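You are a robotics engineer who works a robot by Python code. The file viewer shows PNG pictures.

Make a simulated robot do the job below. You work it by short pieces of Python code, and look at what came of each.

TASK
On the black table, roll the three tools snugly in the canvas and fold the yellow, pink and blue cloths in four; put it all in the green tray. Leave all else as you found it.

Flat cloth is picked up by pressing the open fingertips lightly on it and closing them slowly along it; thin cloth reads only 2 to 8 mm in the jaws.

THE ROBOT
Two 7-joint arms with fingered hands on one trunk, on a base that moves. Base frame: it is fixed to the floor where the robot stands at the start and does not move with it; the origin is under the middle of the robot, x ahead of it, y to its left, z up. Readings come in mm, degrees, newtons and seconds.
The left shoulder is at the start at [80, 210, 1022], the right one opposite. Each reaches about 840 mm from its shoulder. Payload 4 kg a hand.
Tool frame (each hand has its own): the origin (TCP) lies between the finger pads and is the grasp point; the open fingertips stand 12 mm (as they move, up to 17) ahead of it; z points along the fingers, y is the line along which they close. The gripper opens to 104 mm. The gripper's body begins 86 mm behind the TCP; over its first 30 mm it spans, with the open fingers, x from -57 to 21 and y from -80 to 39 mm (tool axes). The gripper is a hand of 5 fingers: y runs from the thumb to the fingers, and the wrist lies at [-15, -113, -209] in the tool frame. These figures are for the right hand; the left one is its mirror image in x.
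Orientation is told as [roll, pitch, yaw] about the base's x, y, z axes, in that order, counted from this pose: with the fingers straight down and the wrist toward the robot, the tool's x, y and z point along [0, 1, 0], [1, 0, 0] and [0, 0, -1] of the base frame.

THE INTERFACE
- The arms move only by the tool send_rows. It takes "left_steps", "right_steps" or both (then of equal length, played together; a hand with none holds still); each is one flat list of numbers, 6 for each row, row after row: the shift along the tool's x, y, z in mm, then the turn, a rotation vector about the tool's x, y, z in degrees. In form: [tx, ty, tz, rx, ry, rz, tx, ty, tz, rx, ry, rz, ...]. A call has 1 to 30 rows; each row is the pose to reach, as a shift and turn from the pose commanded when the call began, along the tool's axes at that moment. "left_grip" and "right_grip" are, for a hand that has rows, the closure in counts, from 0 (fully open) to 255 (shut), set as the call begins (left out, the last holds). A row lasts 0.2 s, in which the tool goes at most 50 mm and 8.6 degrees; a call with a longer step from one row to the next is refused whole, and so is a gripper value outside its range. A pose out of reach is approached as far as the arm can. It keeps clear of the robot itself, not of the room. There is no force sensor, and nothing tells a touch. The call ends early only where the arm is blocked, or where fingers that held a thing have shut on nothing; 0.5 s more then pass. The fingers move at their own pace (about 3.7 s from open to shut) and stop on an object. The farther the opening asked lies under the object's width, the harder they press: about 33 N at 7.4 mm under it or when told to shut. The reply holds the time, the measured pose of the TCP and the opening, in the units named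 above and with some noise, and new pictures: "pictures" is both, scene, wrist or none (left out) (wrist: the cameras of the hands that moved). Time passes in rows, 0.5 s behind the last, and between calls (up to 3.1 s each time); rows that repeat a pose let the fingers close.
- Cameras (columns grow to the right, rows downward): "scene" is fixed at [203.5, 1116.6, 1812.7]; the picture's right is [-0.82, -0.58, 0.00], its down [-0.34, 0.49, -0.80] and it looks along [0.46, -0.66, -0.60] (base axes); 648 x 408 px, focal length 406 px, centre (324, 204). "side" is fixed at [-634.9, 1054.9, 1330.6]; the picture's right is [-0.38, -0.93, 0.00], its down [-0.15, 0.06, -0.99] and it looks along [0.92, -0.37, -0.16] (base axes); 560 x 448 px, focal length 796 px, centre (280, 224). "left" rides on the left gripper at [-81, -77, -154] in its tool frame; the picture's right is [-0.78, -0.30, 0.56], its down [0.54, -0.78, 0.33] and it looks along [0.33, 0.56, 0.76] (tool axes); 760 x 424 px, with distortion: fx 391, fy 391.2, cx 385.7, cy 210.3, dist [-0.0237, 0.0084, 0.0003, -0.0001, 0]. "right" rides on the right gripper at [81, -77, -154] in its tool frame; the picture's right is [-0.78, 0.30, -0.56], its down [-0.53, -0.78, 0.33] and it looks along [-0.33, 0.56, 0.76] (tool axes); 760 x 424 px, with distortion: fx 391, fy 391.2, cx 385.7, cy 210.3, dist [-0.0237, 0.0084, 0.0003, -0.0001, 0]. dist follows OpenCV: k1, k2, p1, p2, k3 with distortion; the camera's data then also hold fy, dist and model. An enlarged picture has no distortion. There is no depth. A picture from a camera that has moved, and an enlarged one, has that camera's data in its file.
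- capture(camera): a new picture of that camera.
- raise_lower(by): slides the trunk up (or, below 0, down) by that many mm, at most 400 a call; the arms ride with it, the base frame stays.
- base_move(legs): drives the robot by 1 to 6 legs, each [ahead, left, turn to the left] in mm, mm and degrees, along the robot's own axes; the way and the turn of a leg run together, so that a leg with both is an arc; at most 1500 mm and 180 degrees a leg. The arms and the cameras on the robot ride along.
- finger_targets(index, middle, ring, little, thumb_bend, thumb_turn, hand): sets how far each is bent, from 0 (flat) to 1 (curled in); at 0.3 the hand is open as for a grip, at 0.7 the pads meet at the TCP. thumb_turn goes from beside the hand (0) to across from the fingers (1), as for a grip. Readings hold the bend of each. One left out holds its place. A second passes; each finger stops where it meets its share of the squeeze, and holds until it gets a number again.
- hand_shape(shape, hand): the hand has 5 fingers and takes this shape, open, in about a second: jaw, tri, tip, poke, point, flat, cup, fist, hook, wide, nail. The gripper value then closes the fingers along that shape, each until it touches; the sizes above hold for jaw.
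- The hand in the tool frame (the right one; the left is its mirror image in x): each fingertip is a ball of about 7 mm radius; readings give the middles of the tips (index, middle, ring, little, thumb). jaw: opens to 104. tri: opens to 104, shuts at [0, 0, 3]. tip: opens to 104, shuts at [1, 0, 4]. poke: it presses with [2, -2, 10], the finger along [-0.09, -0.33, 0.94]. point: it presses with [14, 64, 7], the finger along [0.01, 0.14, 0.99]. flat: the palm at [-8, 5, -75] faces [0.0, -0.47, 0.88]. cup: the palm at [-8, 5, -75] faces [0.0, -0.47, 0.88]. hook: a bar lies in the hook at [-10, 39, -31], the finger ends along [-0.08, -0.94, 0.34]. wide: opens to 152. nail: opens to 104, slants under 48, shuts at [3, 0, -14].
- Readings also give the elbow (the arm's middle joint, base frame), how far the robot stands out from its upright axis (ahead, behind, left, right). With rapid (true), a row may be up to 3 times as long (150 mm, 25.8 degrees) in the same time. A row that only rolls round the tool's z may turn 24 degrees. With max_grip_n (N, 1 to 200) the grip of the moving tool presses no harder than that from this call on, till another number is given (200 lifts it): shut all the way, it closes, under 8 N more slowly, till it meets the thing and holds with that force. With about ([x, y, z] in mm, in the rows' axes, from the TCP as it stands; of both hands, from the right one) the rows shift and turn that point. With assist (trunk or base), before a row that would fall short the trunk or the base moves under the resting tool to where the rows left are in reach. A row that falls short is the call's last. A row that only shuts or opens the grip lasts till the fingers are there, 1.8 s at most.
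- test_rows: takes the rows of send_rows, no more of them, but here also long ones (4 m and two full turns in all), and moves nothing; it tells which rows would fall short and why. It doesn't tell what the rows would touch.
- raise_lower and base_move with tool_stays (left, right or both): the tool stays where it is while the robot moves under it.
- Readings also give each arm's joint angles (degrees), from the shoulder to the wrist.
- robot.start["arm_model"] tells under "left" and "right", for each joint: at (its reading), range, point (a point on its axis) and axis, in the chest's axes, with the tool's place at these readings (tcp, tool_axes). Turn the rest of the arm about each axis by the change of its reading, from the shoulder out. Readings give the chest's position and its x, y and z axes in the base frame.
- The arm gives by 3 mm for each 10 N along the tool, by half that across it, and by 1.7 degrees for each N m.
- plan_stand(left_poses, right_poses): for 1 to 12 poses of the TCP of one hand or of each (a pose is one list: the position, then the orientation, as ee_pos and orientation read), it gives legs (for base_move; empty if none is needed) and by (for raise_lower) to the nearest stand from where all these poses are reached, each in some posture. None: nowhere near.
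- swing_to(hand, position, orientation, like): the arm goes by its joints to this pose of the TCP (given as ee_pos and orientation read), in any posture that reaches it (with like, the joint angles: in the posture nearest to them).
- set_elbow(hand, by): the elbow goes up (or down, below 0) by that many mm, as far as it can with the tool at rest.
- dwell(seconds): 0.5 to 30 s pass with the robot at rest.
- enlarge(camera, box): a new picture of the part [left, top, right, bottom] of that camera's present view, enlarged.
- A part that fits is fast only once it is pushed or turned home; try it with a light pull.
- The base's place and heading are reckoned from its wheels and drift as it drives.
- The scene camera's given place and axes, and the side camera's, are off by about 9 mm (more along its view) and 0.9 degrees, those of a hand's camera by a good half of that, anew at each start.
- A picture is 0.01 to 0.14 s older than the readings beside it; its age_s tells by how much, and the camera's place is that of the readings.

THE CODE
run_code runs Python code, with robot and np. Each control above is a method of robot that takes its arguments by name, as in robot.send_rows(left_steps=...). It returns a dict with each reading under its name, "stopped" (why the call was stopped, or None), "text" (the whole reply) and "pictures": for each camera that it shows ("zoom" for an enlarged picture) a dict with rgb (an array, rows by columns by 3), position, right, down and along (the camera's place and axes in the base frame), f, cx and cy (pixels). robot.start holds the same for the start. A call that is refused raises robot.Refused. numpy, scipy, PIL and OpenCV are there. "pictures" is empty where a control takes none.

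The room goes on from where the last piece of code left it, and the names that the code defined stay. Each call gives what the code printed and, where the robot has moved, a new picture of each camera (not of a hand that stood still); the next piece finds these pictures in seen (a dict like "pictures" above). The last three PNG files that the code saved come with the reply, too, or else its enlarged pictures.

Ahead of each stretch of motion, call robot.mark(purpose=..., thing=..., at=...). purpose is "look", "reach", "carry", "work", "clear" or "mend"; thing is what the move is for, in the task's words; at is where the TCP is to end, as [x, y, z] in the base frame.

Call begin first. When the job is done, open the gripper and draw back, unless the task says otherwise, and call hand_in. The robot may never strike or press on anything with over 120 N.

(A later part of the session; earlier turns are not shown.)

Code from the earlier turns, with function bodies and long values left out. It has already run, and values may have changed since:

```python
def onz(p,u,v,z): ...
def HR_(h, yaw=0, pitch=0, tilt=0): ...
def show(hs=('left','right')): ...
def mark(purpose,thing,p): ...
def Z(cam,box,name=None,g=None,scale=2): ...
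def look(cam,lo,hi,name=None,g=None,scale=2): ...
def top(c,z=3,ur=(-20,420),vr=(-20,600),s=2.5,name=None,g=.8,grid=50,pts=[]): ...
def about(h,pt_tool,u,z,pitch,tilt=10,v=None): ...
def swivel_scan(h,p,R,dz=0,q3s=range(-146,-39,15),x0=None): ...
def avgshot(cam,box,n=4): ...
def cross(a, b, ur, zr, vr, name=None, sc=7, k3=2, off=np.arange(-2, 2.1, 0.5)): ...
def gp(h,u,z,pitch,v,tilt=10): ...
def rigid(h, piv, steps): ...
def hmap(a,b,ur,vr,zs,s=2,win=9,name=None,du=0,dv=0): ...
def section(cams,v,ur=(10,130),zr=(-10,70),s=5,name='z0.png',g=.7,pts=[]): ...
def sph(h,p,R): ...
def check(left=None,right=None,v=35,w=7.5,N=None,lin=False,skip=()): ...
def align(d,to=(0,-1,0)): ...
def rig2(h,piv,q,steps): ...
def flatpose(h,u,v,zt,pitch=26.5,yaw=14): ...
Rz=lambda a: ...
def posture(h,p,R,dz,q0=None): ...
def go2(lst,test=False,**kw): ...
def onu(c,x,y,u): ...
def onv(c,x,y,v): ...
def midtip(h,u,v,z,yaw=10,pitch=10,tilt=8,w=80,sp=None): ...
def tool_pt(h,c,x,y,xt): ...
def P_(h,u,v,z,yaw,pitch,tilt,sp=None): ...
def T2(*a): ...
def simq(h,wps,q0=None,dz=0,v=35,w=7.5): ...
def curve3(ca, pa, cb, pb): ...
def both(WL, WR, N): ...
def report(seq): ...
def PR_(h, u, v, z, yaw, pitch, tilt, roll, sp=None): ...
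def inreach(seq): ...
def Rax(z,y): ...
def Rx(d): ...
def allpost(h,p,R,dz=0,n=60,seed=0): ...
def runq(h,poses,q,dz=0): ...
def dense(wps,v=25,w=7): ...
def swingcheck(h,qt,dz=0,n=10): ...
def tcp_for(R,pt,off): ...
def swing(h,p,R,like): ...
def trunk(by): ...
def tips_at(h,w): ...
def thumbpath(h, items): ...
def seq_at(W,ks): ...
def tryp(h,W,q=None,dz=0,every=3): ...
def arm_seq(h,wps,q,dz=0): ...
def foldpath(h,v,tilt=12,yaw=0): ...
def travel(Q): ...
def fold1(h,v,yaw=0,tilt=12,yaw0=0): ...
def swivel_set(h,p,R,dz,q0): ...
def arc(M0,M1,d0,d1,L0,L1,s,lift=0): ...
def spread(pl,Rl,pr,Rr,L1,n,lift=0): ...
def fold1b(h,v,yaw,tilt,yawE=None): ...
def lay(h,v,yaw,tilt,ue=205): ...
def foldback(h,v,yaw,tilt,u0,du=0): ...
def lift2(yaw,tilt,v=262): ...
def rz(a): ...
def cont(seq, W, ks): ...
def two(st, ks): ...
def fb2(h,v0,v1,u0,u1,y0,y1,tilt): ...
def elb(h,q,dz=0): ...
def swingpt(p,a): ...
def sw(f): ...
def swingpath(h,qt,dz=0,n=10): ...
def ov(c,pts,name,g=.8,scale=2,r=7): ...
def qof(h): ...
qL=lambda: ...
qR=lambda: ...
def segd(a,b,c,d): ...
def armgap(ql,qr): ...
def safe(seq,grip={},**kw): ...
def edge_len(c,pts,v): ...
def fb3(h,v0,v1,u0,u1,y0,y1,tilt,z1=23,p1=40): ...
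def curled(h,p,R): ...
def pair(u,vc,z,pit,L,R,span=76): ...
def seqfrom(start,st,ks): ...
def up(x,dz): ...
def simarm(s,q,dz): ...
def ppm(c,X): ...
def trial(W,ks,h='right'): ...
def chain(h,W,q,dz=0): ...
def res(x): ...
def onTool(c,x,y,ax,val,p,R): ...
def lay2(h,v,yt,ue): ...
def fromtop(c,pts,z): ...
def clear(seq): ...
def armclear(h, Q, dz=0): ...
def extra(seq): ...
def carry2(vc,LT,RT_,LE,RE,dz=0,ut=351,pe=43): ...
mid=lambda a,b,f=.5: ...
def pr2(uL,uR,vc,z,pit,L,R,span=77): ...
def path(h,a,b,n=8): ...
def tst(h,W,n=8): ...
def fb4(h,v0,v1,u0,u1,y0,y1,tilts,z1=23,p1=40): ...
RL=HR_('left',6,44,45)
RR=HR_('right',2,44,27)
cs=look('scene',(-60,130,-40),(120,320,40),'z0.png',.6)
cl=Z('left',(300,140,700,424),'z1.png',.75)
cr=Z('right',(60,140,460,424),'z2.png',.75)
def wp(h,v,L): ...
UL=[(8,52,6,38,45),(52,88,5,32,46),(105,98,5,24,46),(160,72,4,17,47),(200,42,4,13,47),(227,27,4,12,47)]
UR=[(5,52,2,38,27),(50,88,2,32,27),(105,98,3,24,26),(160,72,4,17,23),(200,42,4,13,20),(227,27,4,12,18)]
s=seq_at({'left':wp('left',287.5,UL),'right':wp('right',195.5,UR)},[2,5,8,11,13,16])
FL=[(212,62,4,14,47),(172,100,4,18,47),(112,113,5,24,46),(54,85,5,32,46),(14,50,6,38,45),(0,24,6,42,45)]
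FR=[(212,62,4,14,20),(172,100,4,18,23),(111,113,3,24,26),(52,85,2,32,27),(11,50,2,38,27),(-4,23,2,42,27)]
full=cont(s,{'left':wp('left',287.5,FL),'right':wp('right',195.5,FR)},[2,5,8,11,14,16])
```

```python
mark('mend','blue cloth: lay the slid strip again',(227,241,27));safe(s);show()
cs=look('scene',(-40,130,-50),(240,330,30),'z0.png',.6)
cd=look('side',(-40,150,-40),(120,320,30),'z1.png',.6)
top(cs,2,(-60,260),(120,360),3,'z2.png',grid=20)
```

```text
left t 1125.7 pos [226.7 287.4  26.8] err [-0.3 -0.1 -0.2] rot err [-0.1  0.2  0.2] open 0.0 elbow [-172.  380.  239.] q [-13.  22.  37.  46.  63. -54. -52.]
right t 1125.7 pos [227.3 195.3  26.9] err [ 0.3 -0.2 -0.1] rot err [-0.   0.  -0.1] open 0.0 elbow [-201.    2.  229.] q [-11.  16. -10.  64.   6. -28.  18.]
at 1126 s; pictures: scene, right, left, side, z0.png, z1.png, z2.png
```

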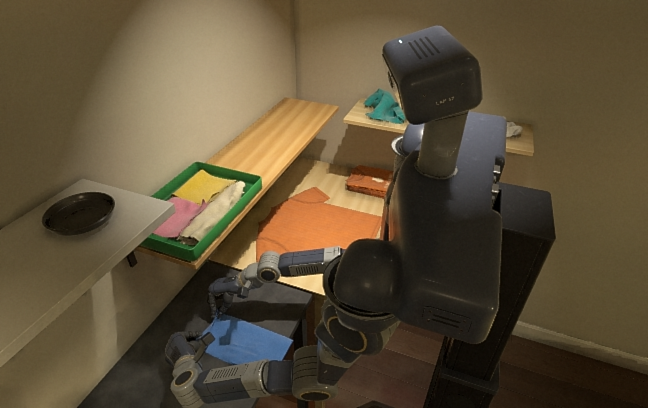

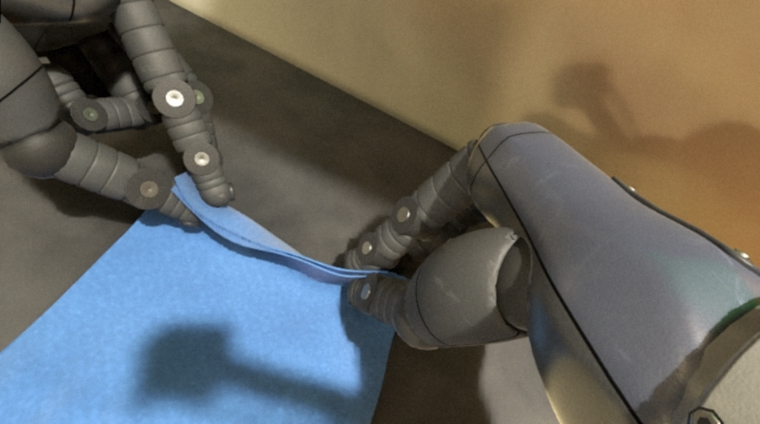

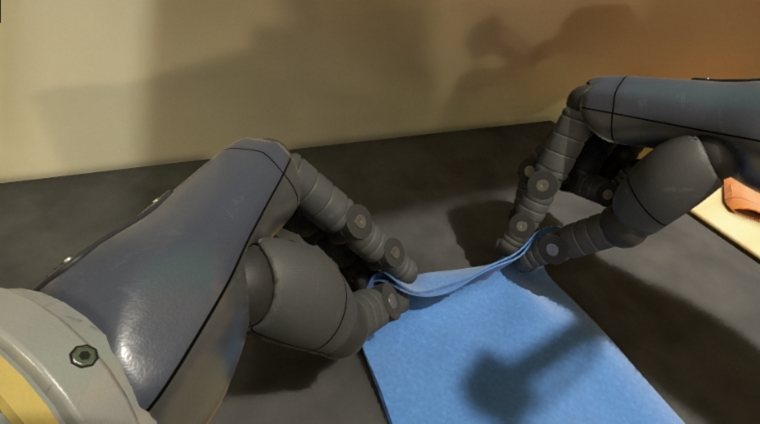

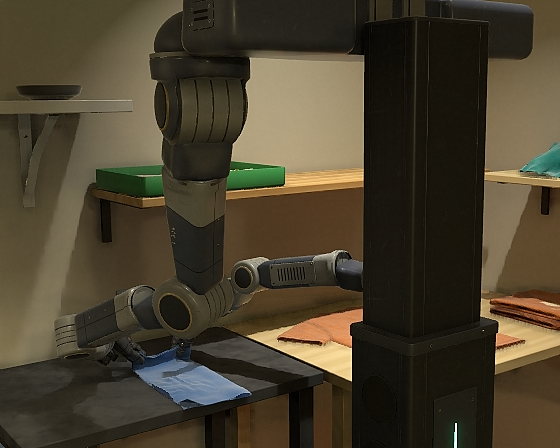

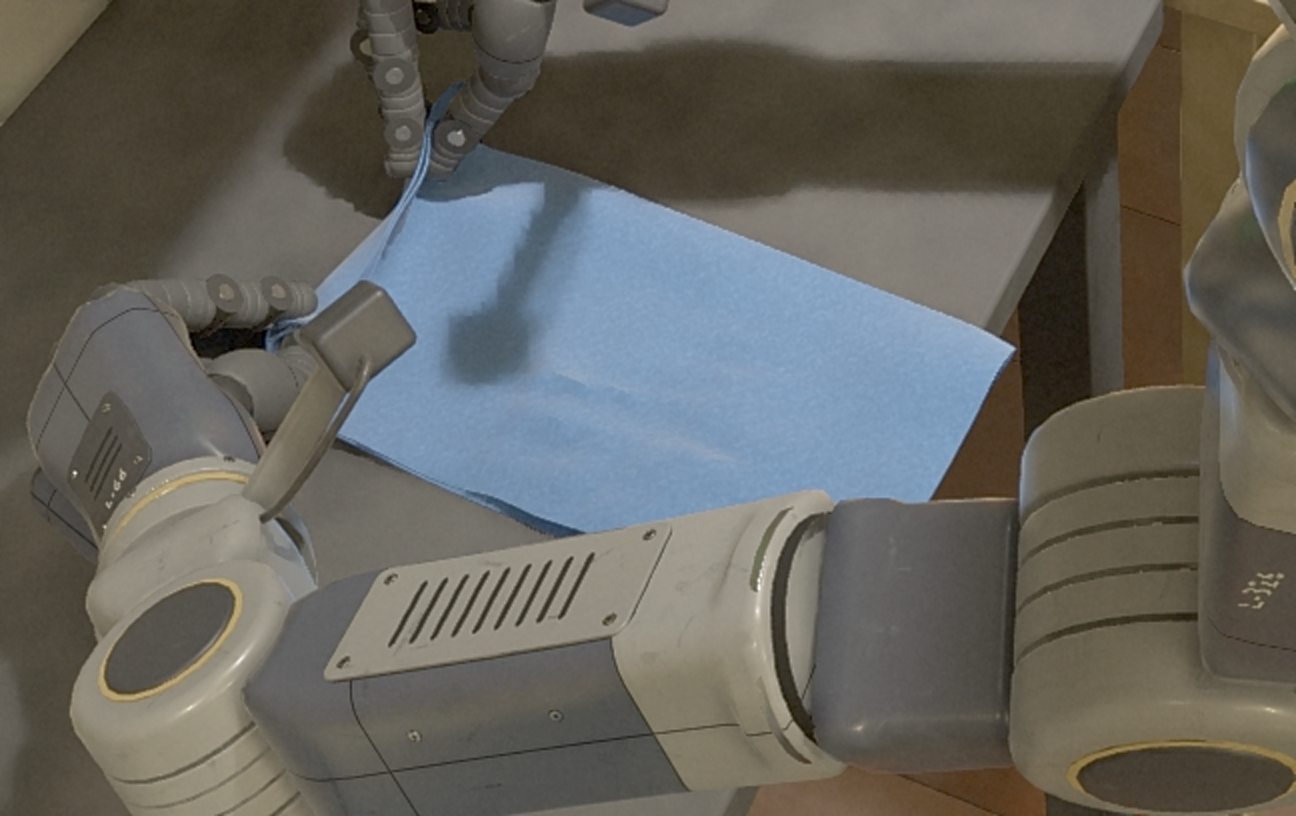

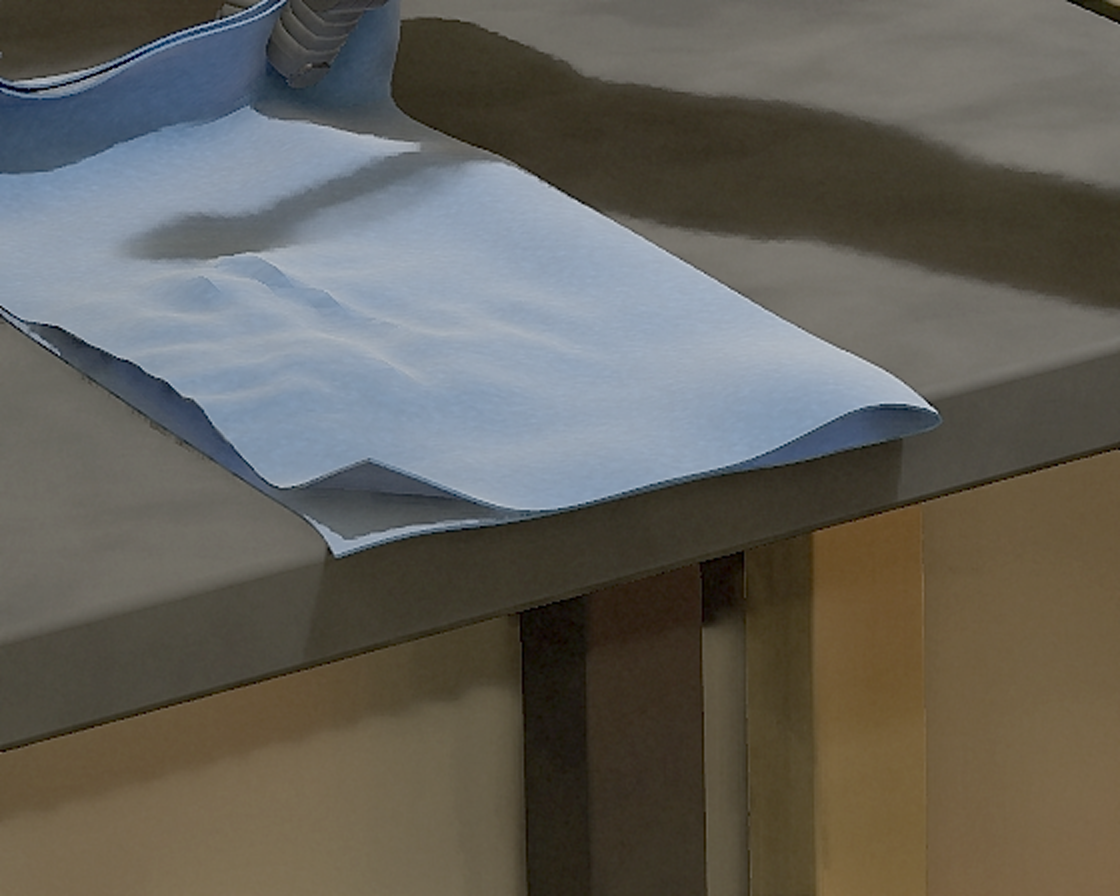

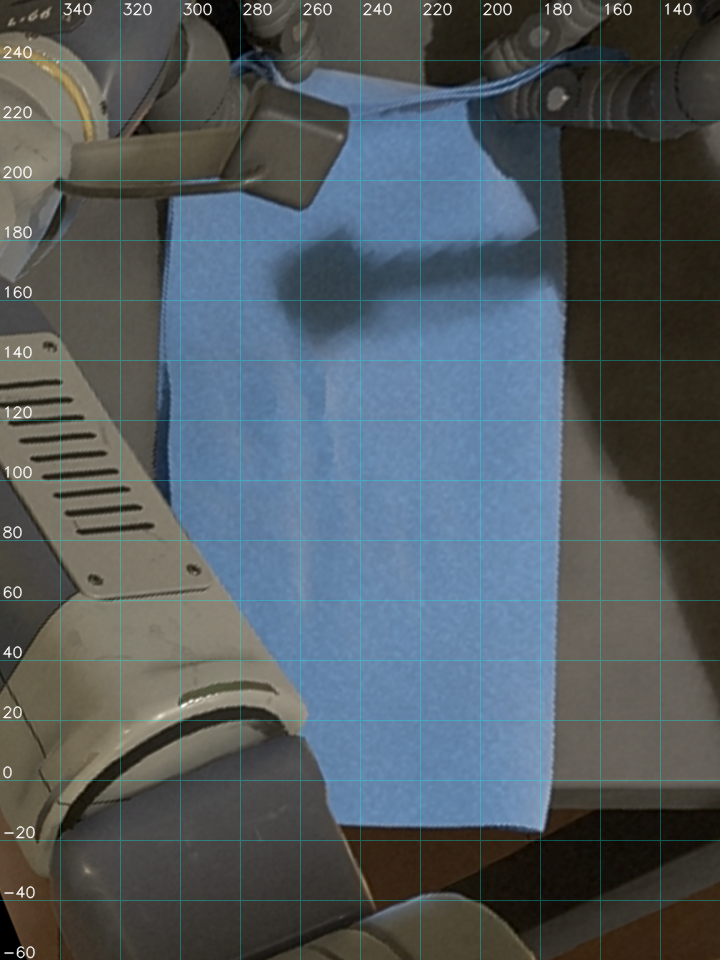

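```python
print('L1',[onz(cd,338/2,557/2,z).round().tolist() for z in(-3,0)],'apex',T2((cd,941,420),(cs,1016,349)))
FL=[(212,288,62,4,14,47),(172,288.5,100,4,18,47),(112,289,113,5,24,46),(55,290,85,5,32,46),(16,290.5,50,6,38,45),(3,290.5,24,6,42,45)]
FR=[(212,196,62,4,14,20),(172,196.5,100,4,18,23),(111,197,113,3,24,26),(52,198,85,2,32,27),(11,198.5,50,2,38,27),(-3,198.5,23,2,42,27)]
s=seq_at({'left':[P_('left',*x) for x in FL],'right':[P_('right',*x) for x in FR]},[2,5,8,11,14,16]);report(s)
mark('work','blue cloth: second fold',(0,244,23));safe(s);show()
cs=look('scene',(-60,130,-40),(120,320,40),'z0.png',.6)
cl=Z('left',(300,140,700,424),'z1.png',.75)
cr=Z('right',(60,140,460,424),'z2.png',.75)
```

```text
L1 [[-2.0, 308.0, -3.0], [-8.0, 312.0, 0.0]] apex (array([-16.5, 177.7,  -0.3]), [0.1, 0.1])
rows 16 span 92 92 {'hands': (71, 0, (12, 12)), 'ltable': (19, 15, 8), 'rtable': (32, 15, 8)}
left t 1129.3 pos [  2.2 290.   25.1] err [-0.8 -0.5  1.1] rot err [-0.3  0.2 -0.1] open 0.0 elbow [-383.  429.  245.] q [ -11.  -19.   16.   64.  126.  -62. -109.]
right t 1129.3 pos [ -3.6 198.   23.4] err [-0.6 -0.5  0.4] rot err [-0.3 -0.  -0.2] open 0.0 elbow [-412.  -39.  263.] q [ -9. -27. -17.  74.   4.  34.   9.]
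at 1129 s; pictures: scene, right, left, side, z0.png, z1.png, z2.png
```

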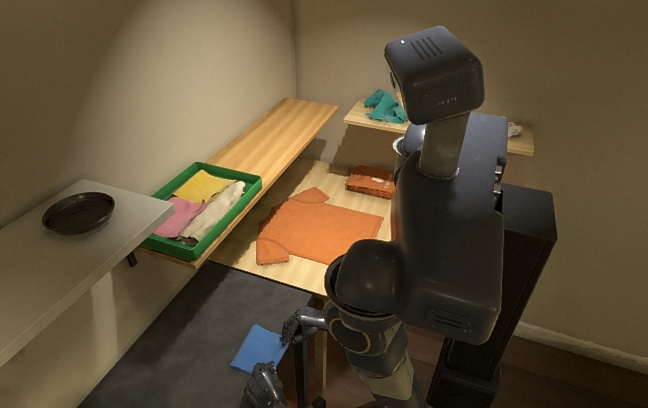

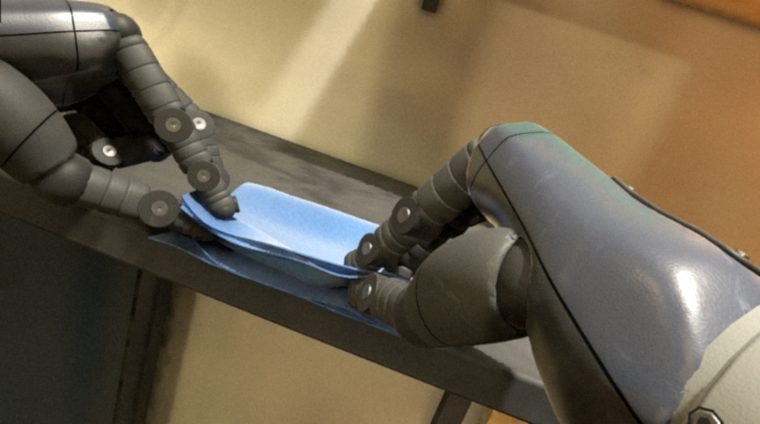

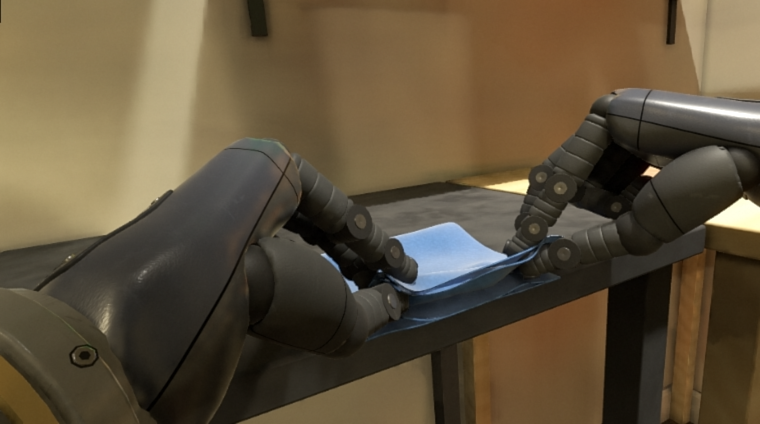

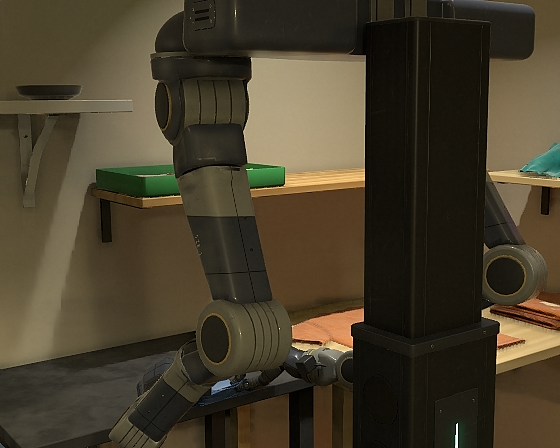

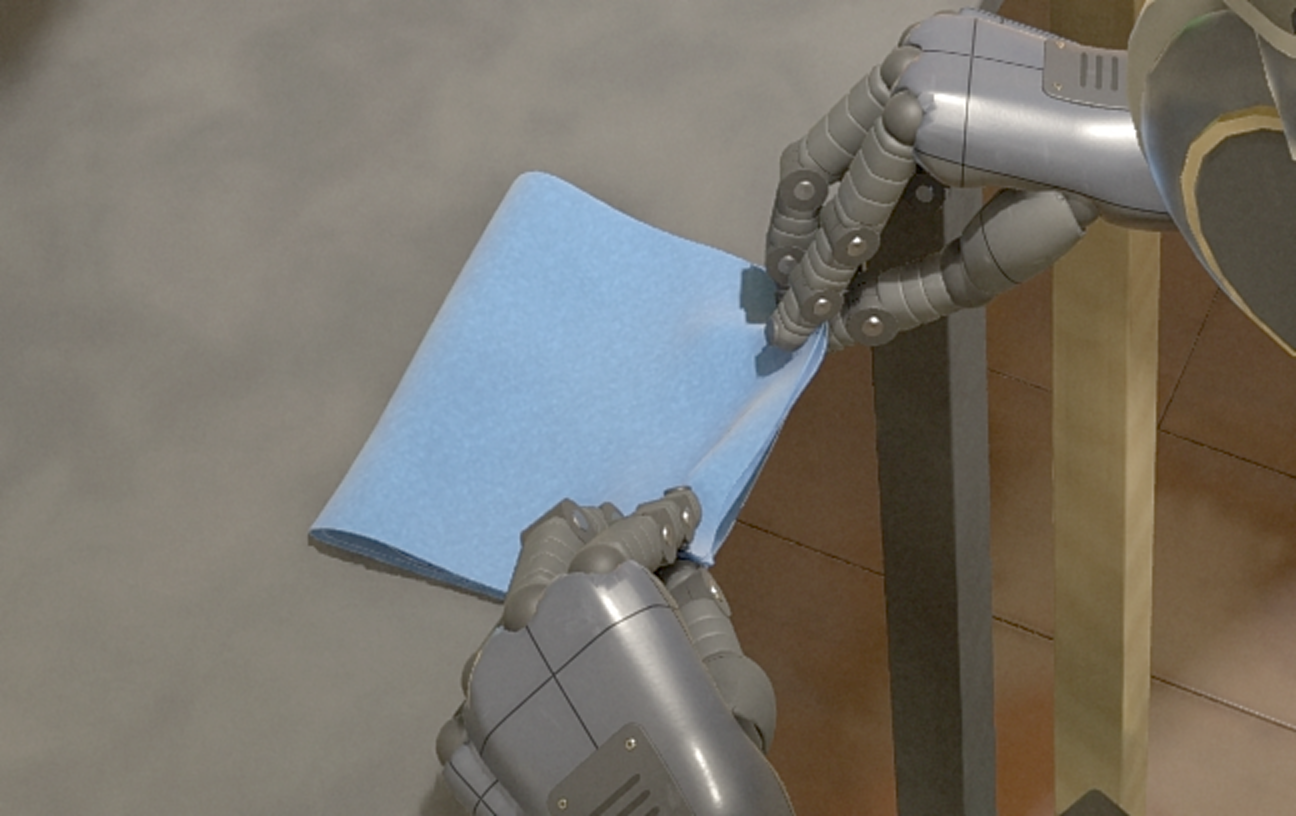

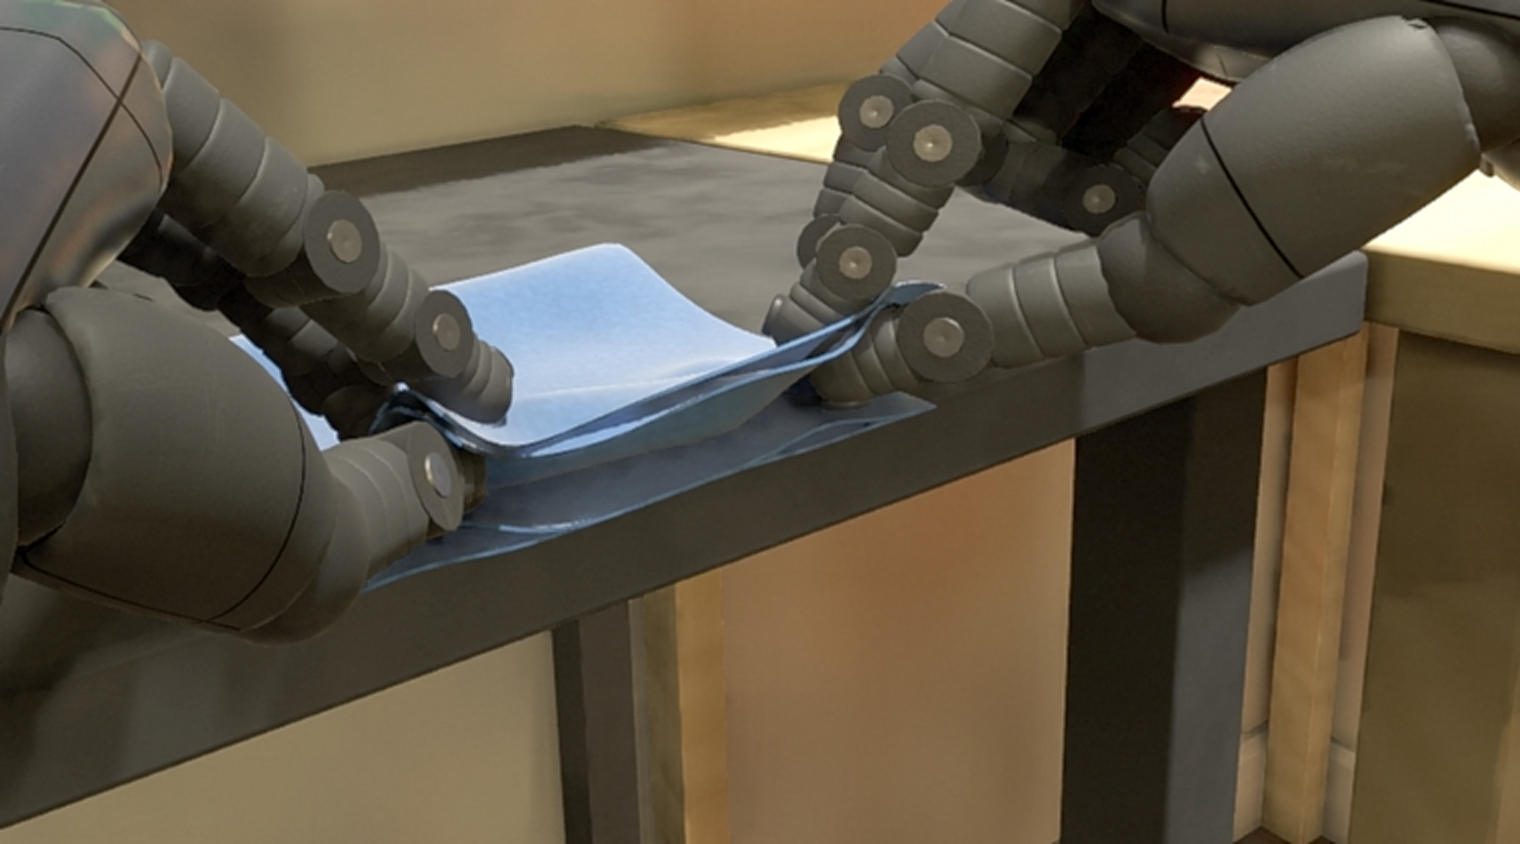

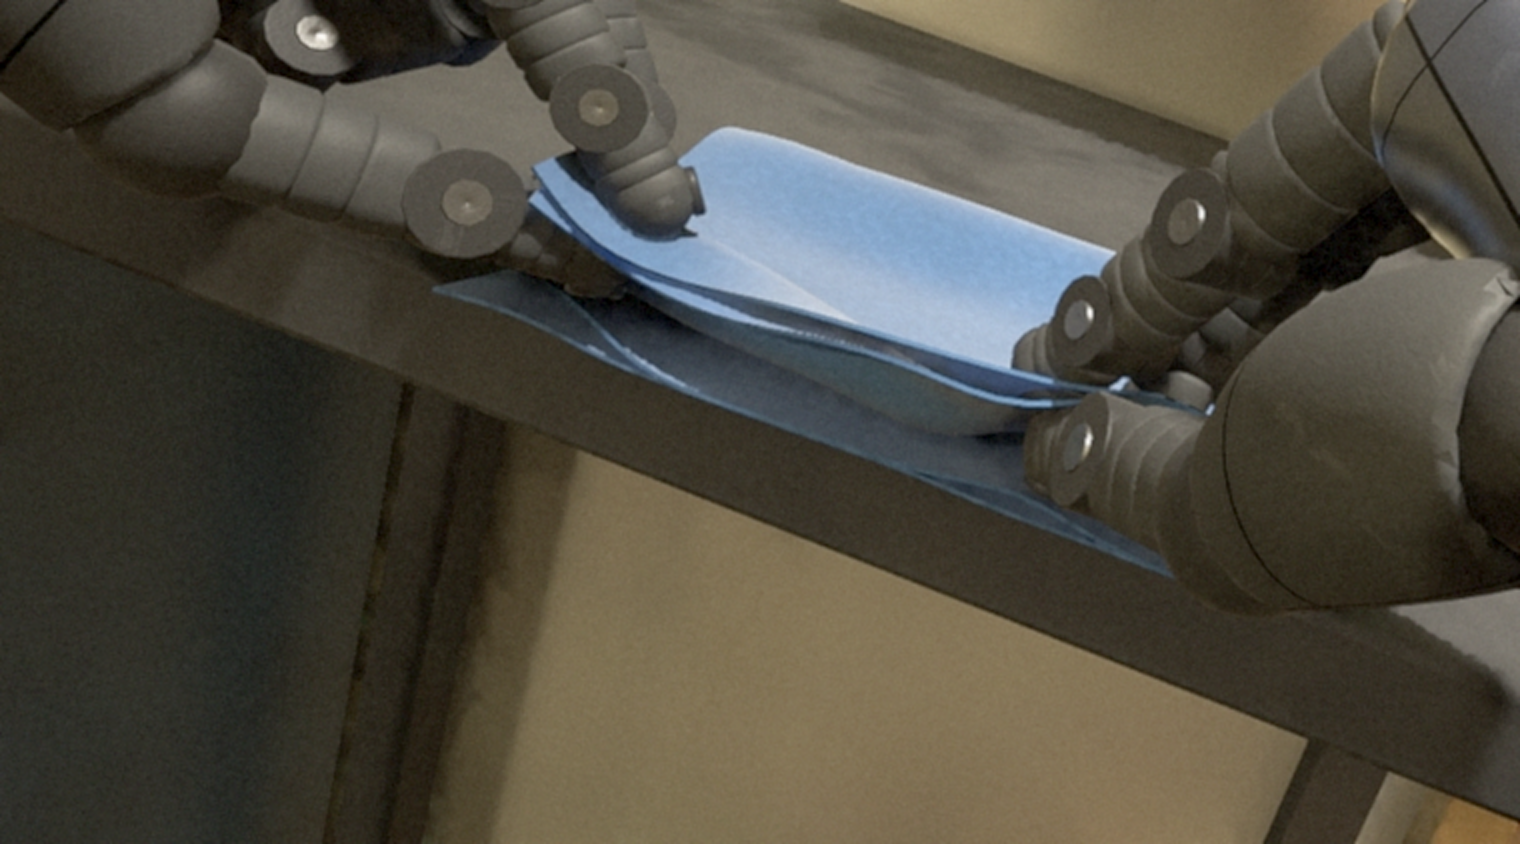

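```python
print('L1',[onz(cr,434/2,292/2,z).round().tolist() for z in(-2,0)],'low apex',[onz(cl,936/2,406/2,z).round().tolist() for z in(-1,1)])
print('top hem (upper)',np.array(curve3(cs,[(708,563),(722,505),(755,455),(790,400),(822,335)],cl,[(403,388),(450,425),(505,450),(580,426),(680,383),(780,346),(870,312),(900,288),(945,285)])))
AL=[(14,290,62,6,37,45),(14,289,135,5,27,46),(-16,288,205,4,18,47),(22,288,162,4,14,48),(80,287.5,100,4,14,47),(145,287.5,52,4,13,47),(211.5,287.5,27,4,12,47)]
for tr_ in[(27,27,26,22,19,18,18),(28,30,28,23,19,18,18),(27,25,22,20,18,18,18)]:
    AR=[(u,v,z,y,p,t) for (u,v,z,y,p),t in zip([(11,198,62,2,37),(14,197,135,3,27),(-14,196,205,4,18),(25,196,162,4,14),(84,195.5,100,4,14),(150,195.5,52,4,13),(216.5,195.5,27,4,12)],tr_)]
    s=seq_at({'left':[P_('left',*x) for x in AL],'right':[P_('right',*x) for x in AR]},[2,5,9,12,15,18,21]);report(s);print(inreach(s));o=simarm(s,{'left':qL(),'right':qR()},0)
    FL=[(198,288,58,4,14,47),(161,288,94,4,18,47),(105,288.5,107,5,24,46),(52,289,81,5,32,46),(15,289,48,6,38,45),(3,289,24,6,42,45)]
    FR=[(202,196,58,4,14,20),(163,196,94,4,18,23),(104,196.5,107,3,24,26),(48,197,81,2,32,27),(9,197,48,2,38,27),(-5,197,23,2,42,27)]
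    full=cont(s,{'left':[P_('left',*x) for x in FL],'right':[P_('right',*x) for x in FR]},[2,5,8,11,14,16]);simarm(full,{'left':qL(),'right':qR()},0)
```

```text
L1 [[-5.0, 316.0, -2.0], [-8.0, 313.0, 0.0]] low apex [[-3.0, 173.0, -1.0], [-6.0, 177.0, 1.0]]
top hem (upper) [[-19.3 293.   30.2   0. ]
 [-11.6 269.4  21.    0.1]
 [-14.6 252.5  24.7   0. ]
 [-17.4 233.1  28.1   0. ]
 [-17.2 209.5  30.    0.1]]
rows 21 span 92 92 {'hands': (71, 20, (12, 12)), 'ltable': (15, 20, 8), 'rtable': (43, 20, 8)}
True
   left (25, np.float64(0.0), 175, 12) [-18.  21.  42.  50.  62. -55. -52.] [-183.  372.  237.]
   right (17, np.float64(0.0), 141, 10) [  5.  16. -32.  66.   4. -28.  29.] [-198.  -24.  229.]
   left (25, np.float64(0.0), 175, 12) [ -11.  -19.   16.   64.  127.  -62. -110.] [-382.  429.  245.]
   right (17, np.float64(0.0), 141, 10) [-20. -25. -13.  74.  17.  35.   1.] [-399.  -63.  259.]
rows 21 span 92 92 {'hands': (71, 20, (12, 12)), 'ltable': (15, 20, 8), 'rtable': (43, 20, 8)}
True
   left (25, np.float64(0.0), 175, 12) [-18.  21.  42.  50.  62. -55. -52.] [-183.  372.  237.]
   right (17, np.float64(0.0), 166, 9) [ -1.  15. -23.  66.   4. -28.  25.] [-203.  -14.  228.]
   left (25, np.float64(0.0), 175, 12) [ -11.  -19.   16.   64.  127.  -62. -110.] [-382.  429.  245.]
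   right (17, np.float64(0.0), 166, 9) [-15. -26. -15.  74.  12.  35.   5.] [-405.  -54.  261.]
rows 21 span 92 92 {'hands': (71, 20, (12, 12)), 'ltable': (15, 20, 8), 'rtable': (43, 20, 8)}
True
   left (25, np.float64(0.0), 175, 12) [-18.  21.  42.  50.  62. -55. -52.] [-183.  372.  237.]
   right (17, np.float64(0.0), 115, 10) [ 11.  17. -42.  66.   3. -28.  34.] [-192.  -35.  231.]
   left (25, np.float64(0.0), 175, 12) [ -11.  -19.   16.   64.  127.  -62. -110.] [-382.  429.  245.]
   right (17, np.float64(0.0), 115, 11) [-24. -25. -12.  74.  22.  36.  -2.] [-393.  -73.  258.]
at 1129 s; pictures: scene, side
```

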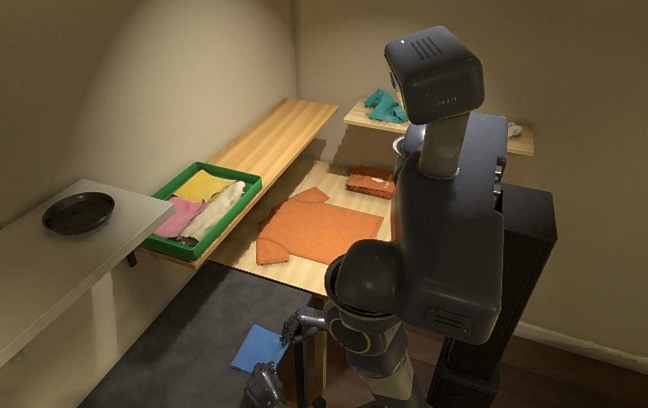

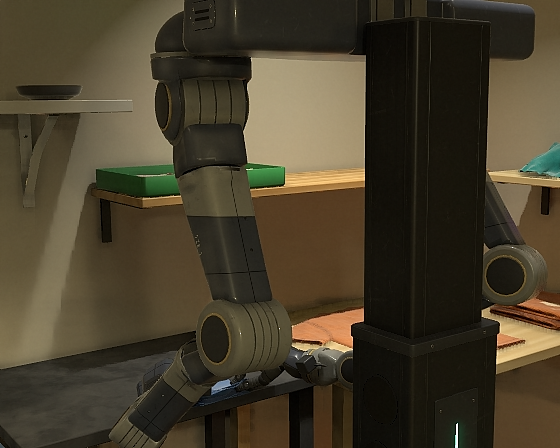

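```python
lo_l=[(365,592),(440,568),(540,545),(620,517),(700,487),(780,459),(860,432),(936,406)]
print(np.array(curve3(cr,[(434,292),(520,320),(600,358),(700,398),(800,434),(900,470),(1000,508),(1100,547),(1170,576)],cl,lo_l)))
cd=look('side',(-40,150,-40),(40,320,30),'z1.png',.5)
```

```text
[[-37.5 291.7  17.9   0.4]
 [-21.5 288.7   8.8   0. ]
 [-12.5 279.4   2.6   0.2]
 [  3.8 268.4  -7.6   0. ]
 [ 56.7 266.  -38.4   0. ]
 [  8.1 230.7  -9.2   0. ]
 [ 16.7 212.2 -14.1   0. ]
 [ 28.  192.1 -20.9   0. ]
 [ 43.  176.3 -30.1   0. ]]
at 1129 s; pictures: z1.png
```

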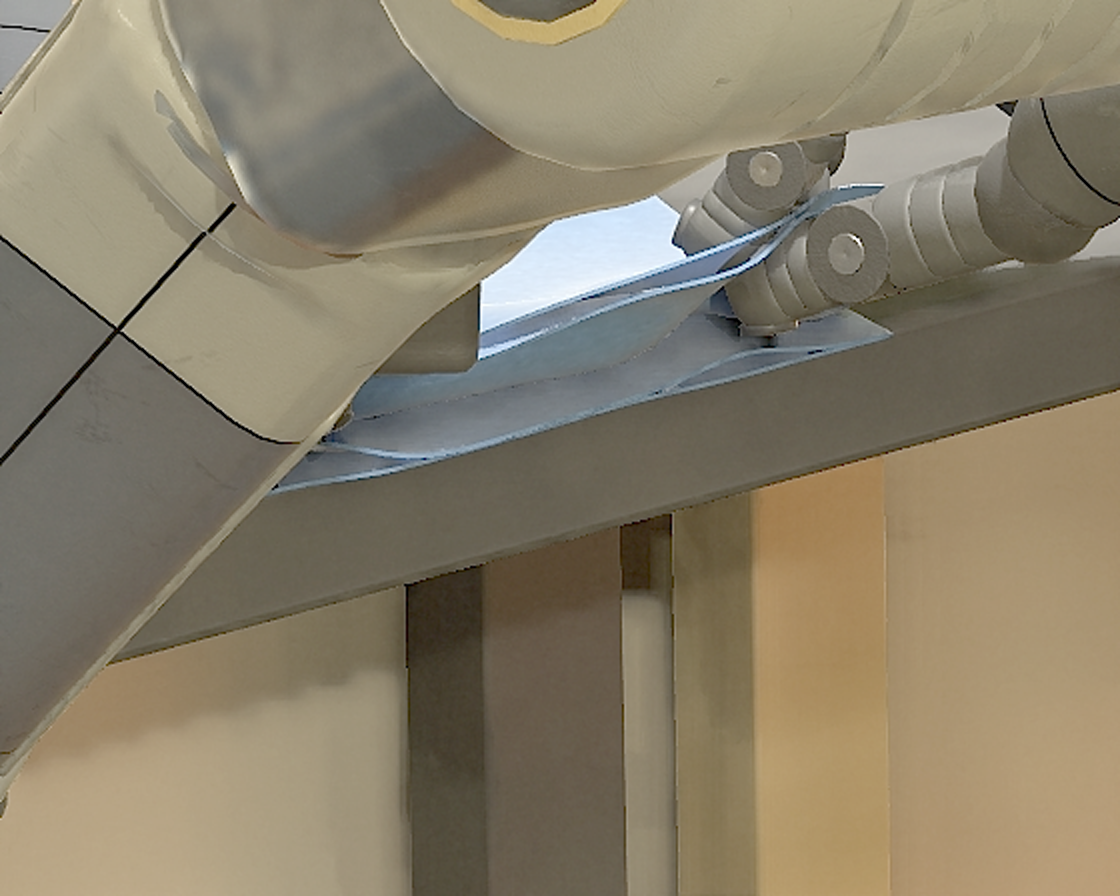

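```python
print('low apex',T2((cl,936,406),(cd,892,333)),[onz(cd,892/2,333/2,z).round().tolist() for z in(-1,1,3)])
for x,y in[(280,489),(430,459),(620,403),(760,367)]: print([onz(cd,x/2,y/2,z).round().tolist() for z in(-1,1)])
for x,y in[(520,320),(700,398),(900,470),(1100,547)]: print([onz(cr,x/2,y/2,z).round().tolist() for z in(-1,1)])
print('far L',T2((cr,725,127),(cs,315,530)),'far R',T2((cl,608,243),(cs,533,172)))
```

```text
low apex (array([ -0.4, 170. ,  -2.7]), [0.1, 0.1]) [[-4.0, 173.0, -1.0], [-9.0, 175.0, 1.0], [-13.0, 178.0, 3.0]]
[[-4.0, 292.0, -1.0], [-8.0, 295.0, 1.0]]
[[-7.0, 266.0, -1.0], [-11.0, 268.0, 1.0]]
[[-4.0, 227.0, -1.0], [-9.0, 230.0, 1.0]]
[[-4.0, 200.0, -1.0], [-9.0, 202.0, 1.0]]
[[-5.0, 299.0, -1.0], [-8.0, 297.0, 1.0]]
[[-7.0, 264.0, -1.0], [-11.0, 262.0, 1.0]]
[[-6.0, 228.0, -1.0], [-9.0, 227.0, 1.0]]
[[-6.0, 192.0, -1.0], [-9.0, 192.0, 1.0]]
far L (array([102.1, 320.2,  11.8]), [1.7, 1.7]) far R (array([104.1, 181.2,  16.2]), [0.5, 0.5])
at 1129 s; pictures: none, as the robot has not moved
```

```python
AL=[(14,290,62,6,37,45),(14,289,135,5,27,46),(-18,288,212,4,18,47),(20,288,165,4,14,48),(80,287.5,100,4,14,47),(145,287.5,52,4,13,47),(211,287.5,27,4,12,47)]
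AR=[(u,v,z,y,p,t) for (u,v,z,y,p),t in zip([(11,198,62,2,37),(14,197,135,3,27),(-16,196,212,4,18),(23,196,165,4,14),(84,195.5,100,4,14),(149,195.5,52,4,13),(215.5,195.5,27,4,12)],(28,30,28,23,19,18,18))]
s=seq_at({'left':[P_('left',*x) for x in AL],'right':[P_('right',*x) for x in AR]},[2,5,9,12,15,18,21]);report(s)
mark('mend','blue cloth: lay the strip with the right overhang',(213,241,27));safe(s);show()
cs=look('scene',(-40,130,-50),(240,330,30),'z0.png',.6)
cd=look('side',(-40,150,-40),(120,320,30),'z1.png',.6)
top(cs,2,(-60,260),(120,360),3,'z2.png',grid=20)
```

```text
rows 21 span 92 92 {'hands': (71, 20, (12, 12)), 'ltable': (15, 20, 8), 'rtable': (43, 20, 8)}
left t 1134.0 pos [211.7 287.1  25.9] err [ 0.7 -0.4 -1.1] rot err [-0.2  0.2 -0.3] open 0.0 elbow [-178.  359.  240.] q [-23.  22.  53.  50.  57. -58. -53.]
right t 1134.0 pos [216.5 194.8  26.8] err [ 1.  -0.7 -0.2] rot err [-0.2 -0.  -0.1] open 0.0 elbow [-206.  -14.  227.] q [  0.  14. -25.  67.   4. -28.  25.]
at 1134 s; pictures: scene, right, left, side, z0.png, z1.png, z2.png
```

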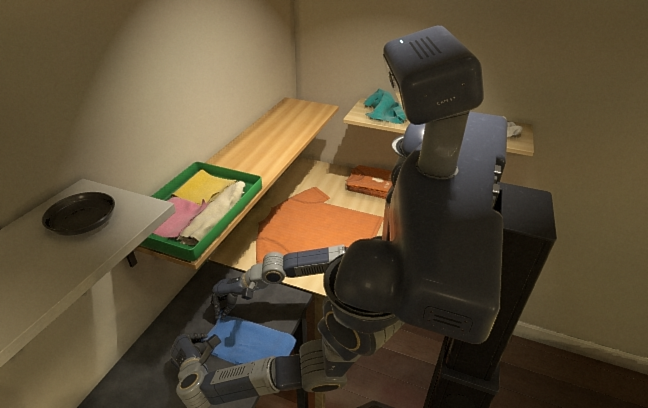

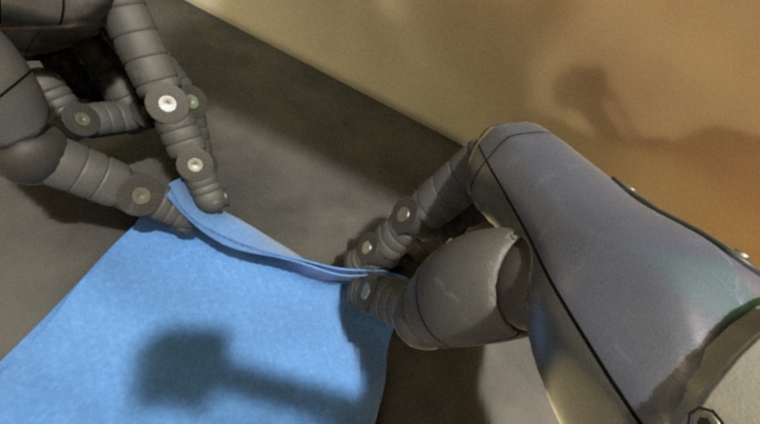

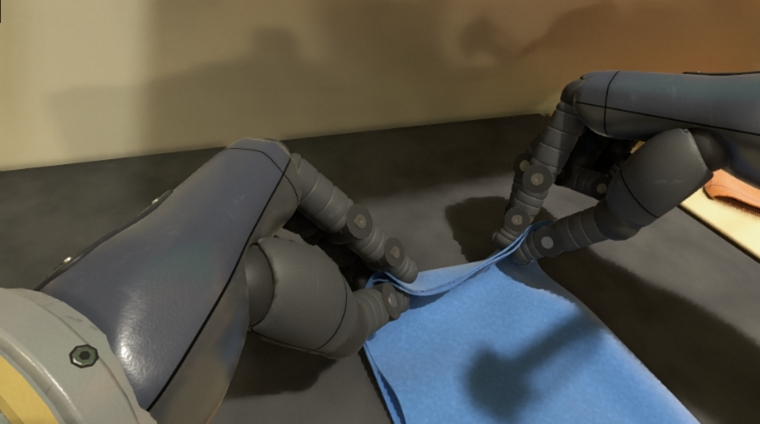

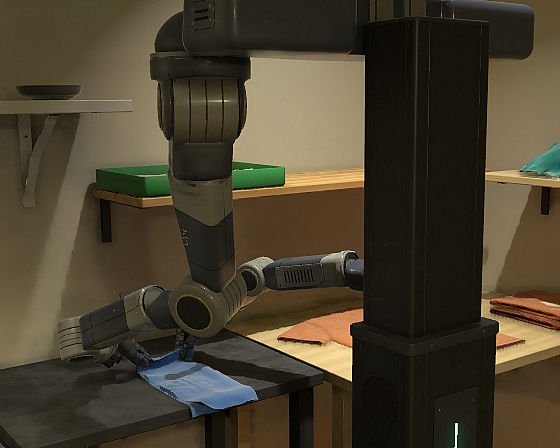

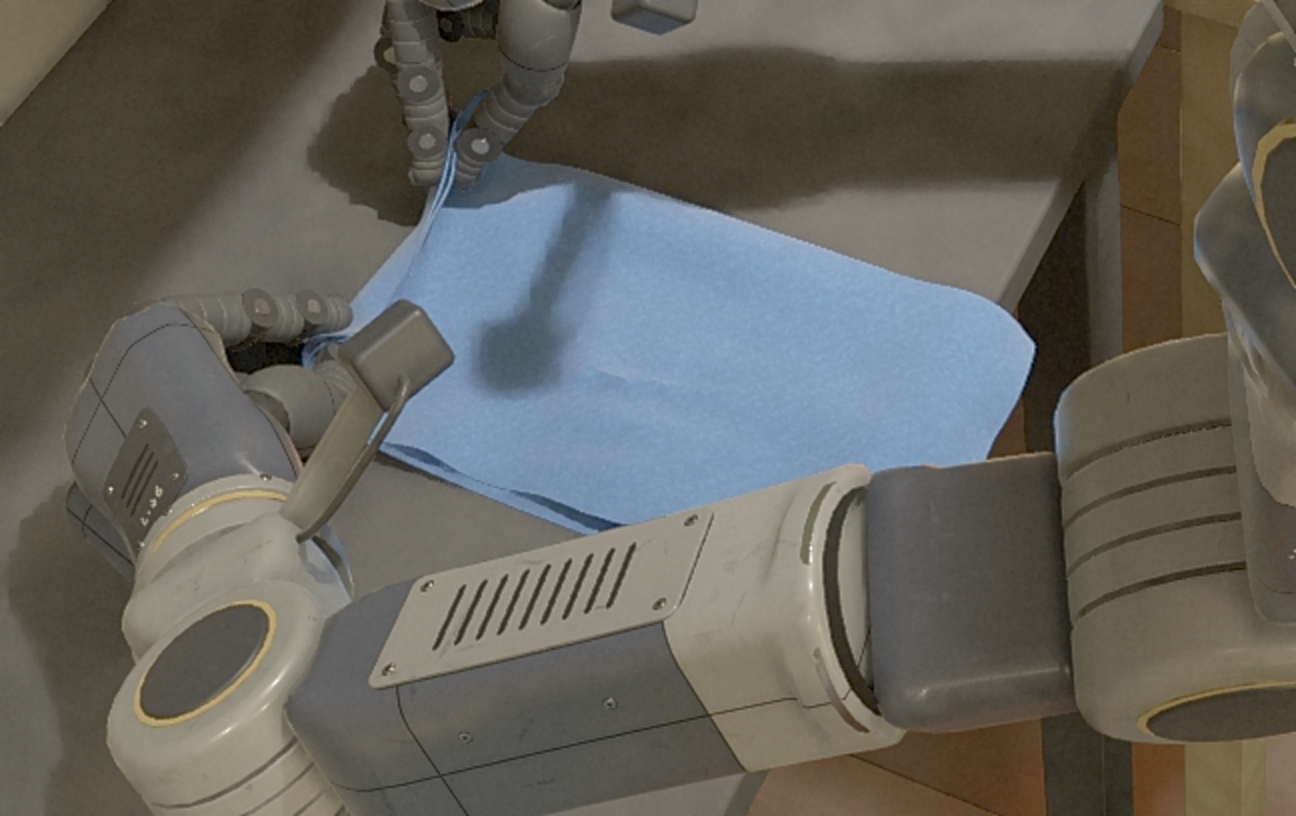

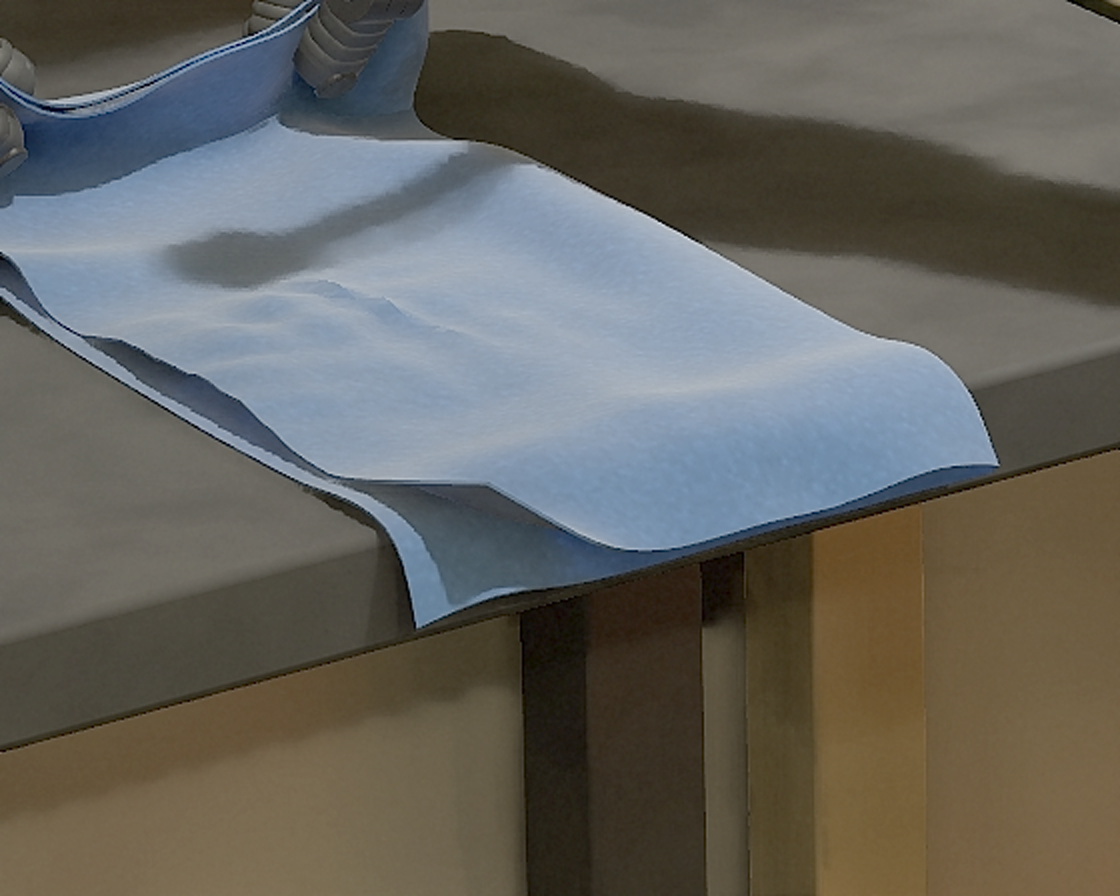

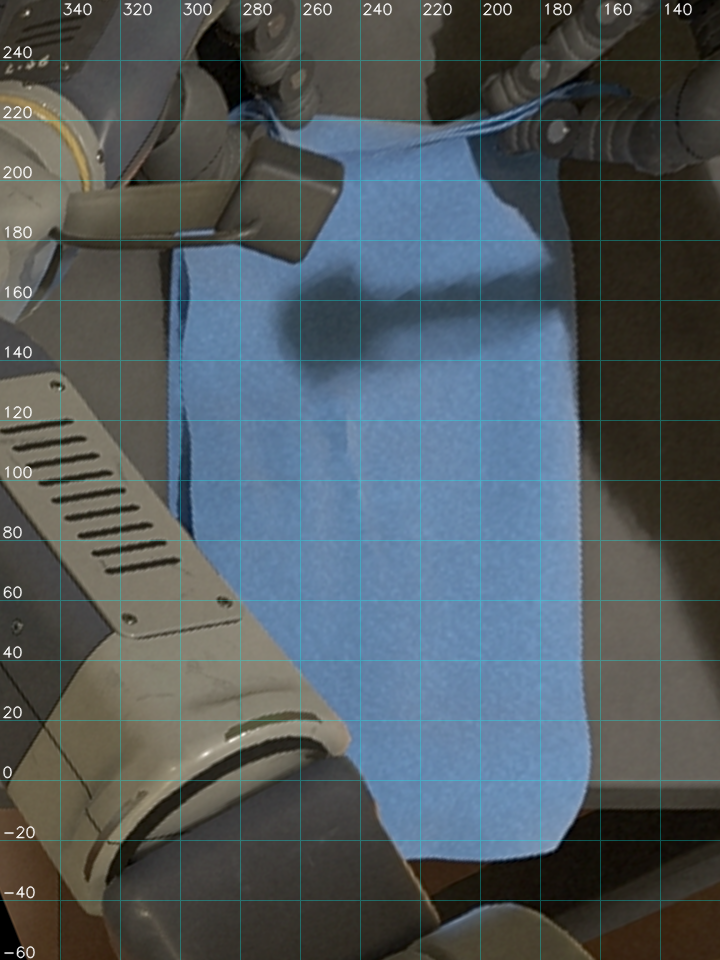

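```python
print('apex',T2((cd,999,464),(cs,1036,345)),'L1',edge_len(cd,[(350,497),(385,525),(405,570),(418,630)],300))
FL=[(198,287,58,4,14,47),(162,286.5,95,4,18,47),(108,286,107,5,24,46),(53,285,78,5,32,46),(16,284.5,45,6,38,45),(1.5,284.5,24,6,42,45)]
FR=[(202,195,58,4,14,20),(164,194.5,95,4,18,23),(107,194,107,3,24,26),(50,193,78,2,32,27),(12,192.5,45,2,38,27),(-3.5,192.5,23,2,42,27)]
s=seq_at({'left':[P_('left',*x) for x in FL],'right':[P_('right',*x) for x in FR]},[2,5,8,11,14,16]);report(s)
mark('work','blue cloth: second fold',(-1,238,23));safe(s);show()
cs=look('scene',(-60,130,-40),(120,320,40),'z0.png',.6)
cl=Z('left',(300,140,700,424),'z1.png',.75)
cr=Z('right',(60,140,460,424),'z2.png',.75)
```

```text
apex (array([-19.2, 165.9, -11.8]), [0.5, 0.5]) L1 (array([[  8., 300.,   4.],
       [ -6., 300.,   3.],
       [-13., 300.,  -4.],
       [-18., 300., -15.]]), np.float64(36.0))
rows 16 span 92 92 {'hands': (71, 0, (12, 12)), 'ltable': (19, 15, 8), 'rtable': (32, 15, 8)}
left t 1138.0 pos [  0.6 284.1  24.1] err [-0.9 -0.4  0.1] rot err [-0.2  0.2 -0. ] open 0.0 elbow [-385.  452.  249.] q [ -22.  -21.   19.   64.  135.  -58. -113.]
right t 1138.0 pos [ -3.8 191.7  23.2] err [-0.3 -0.8  0.2] rot err [ 0.3 -0.2 -0.1] open 0.0 elbow [-391.  -77.  260.] q [-27. -25. -10.  74.  23.  37.  -1.]
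at 1138 s; pictures: scene, right, left, side, z0.png, z1.png, z2.png
```

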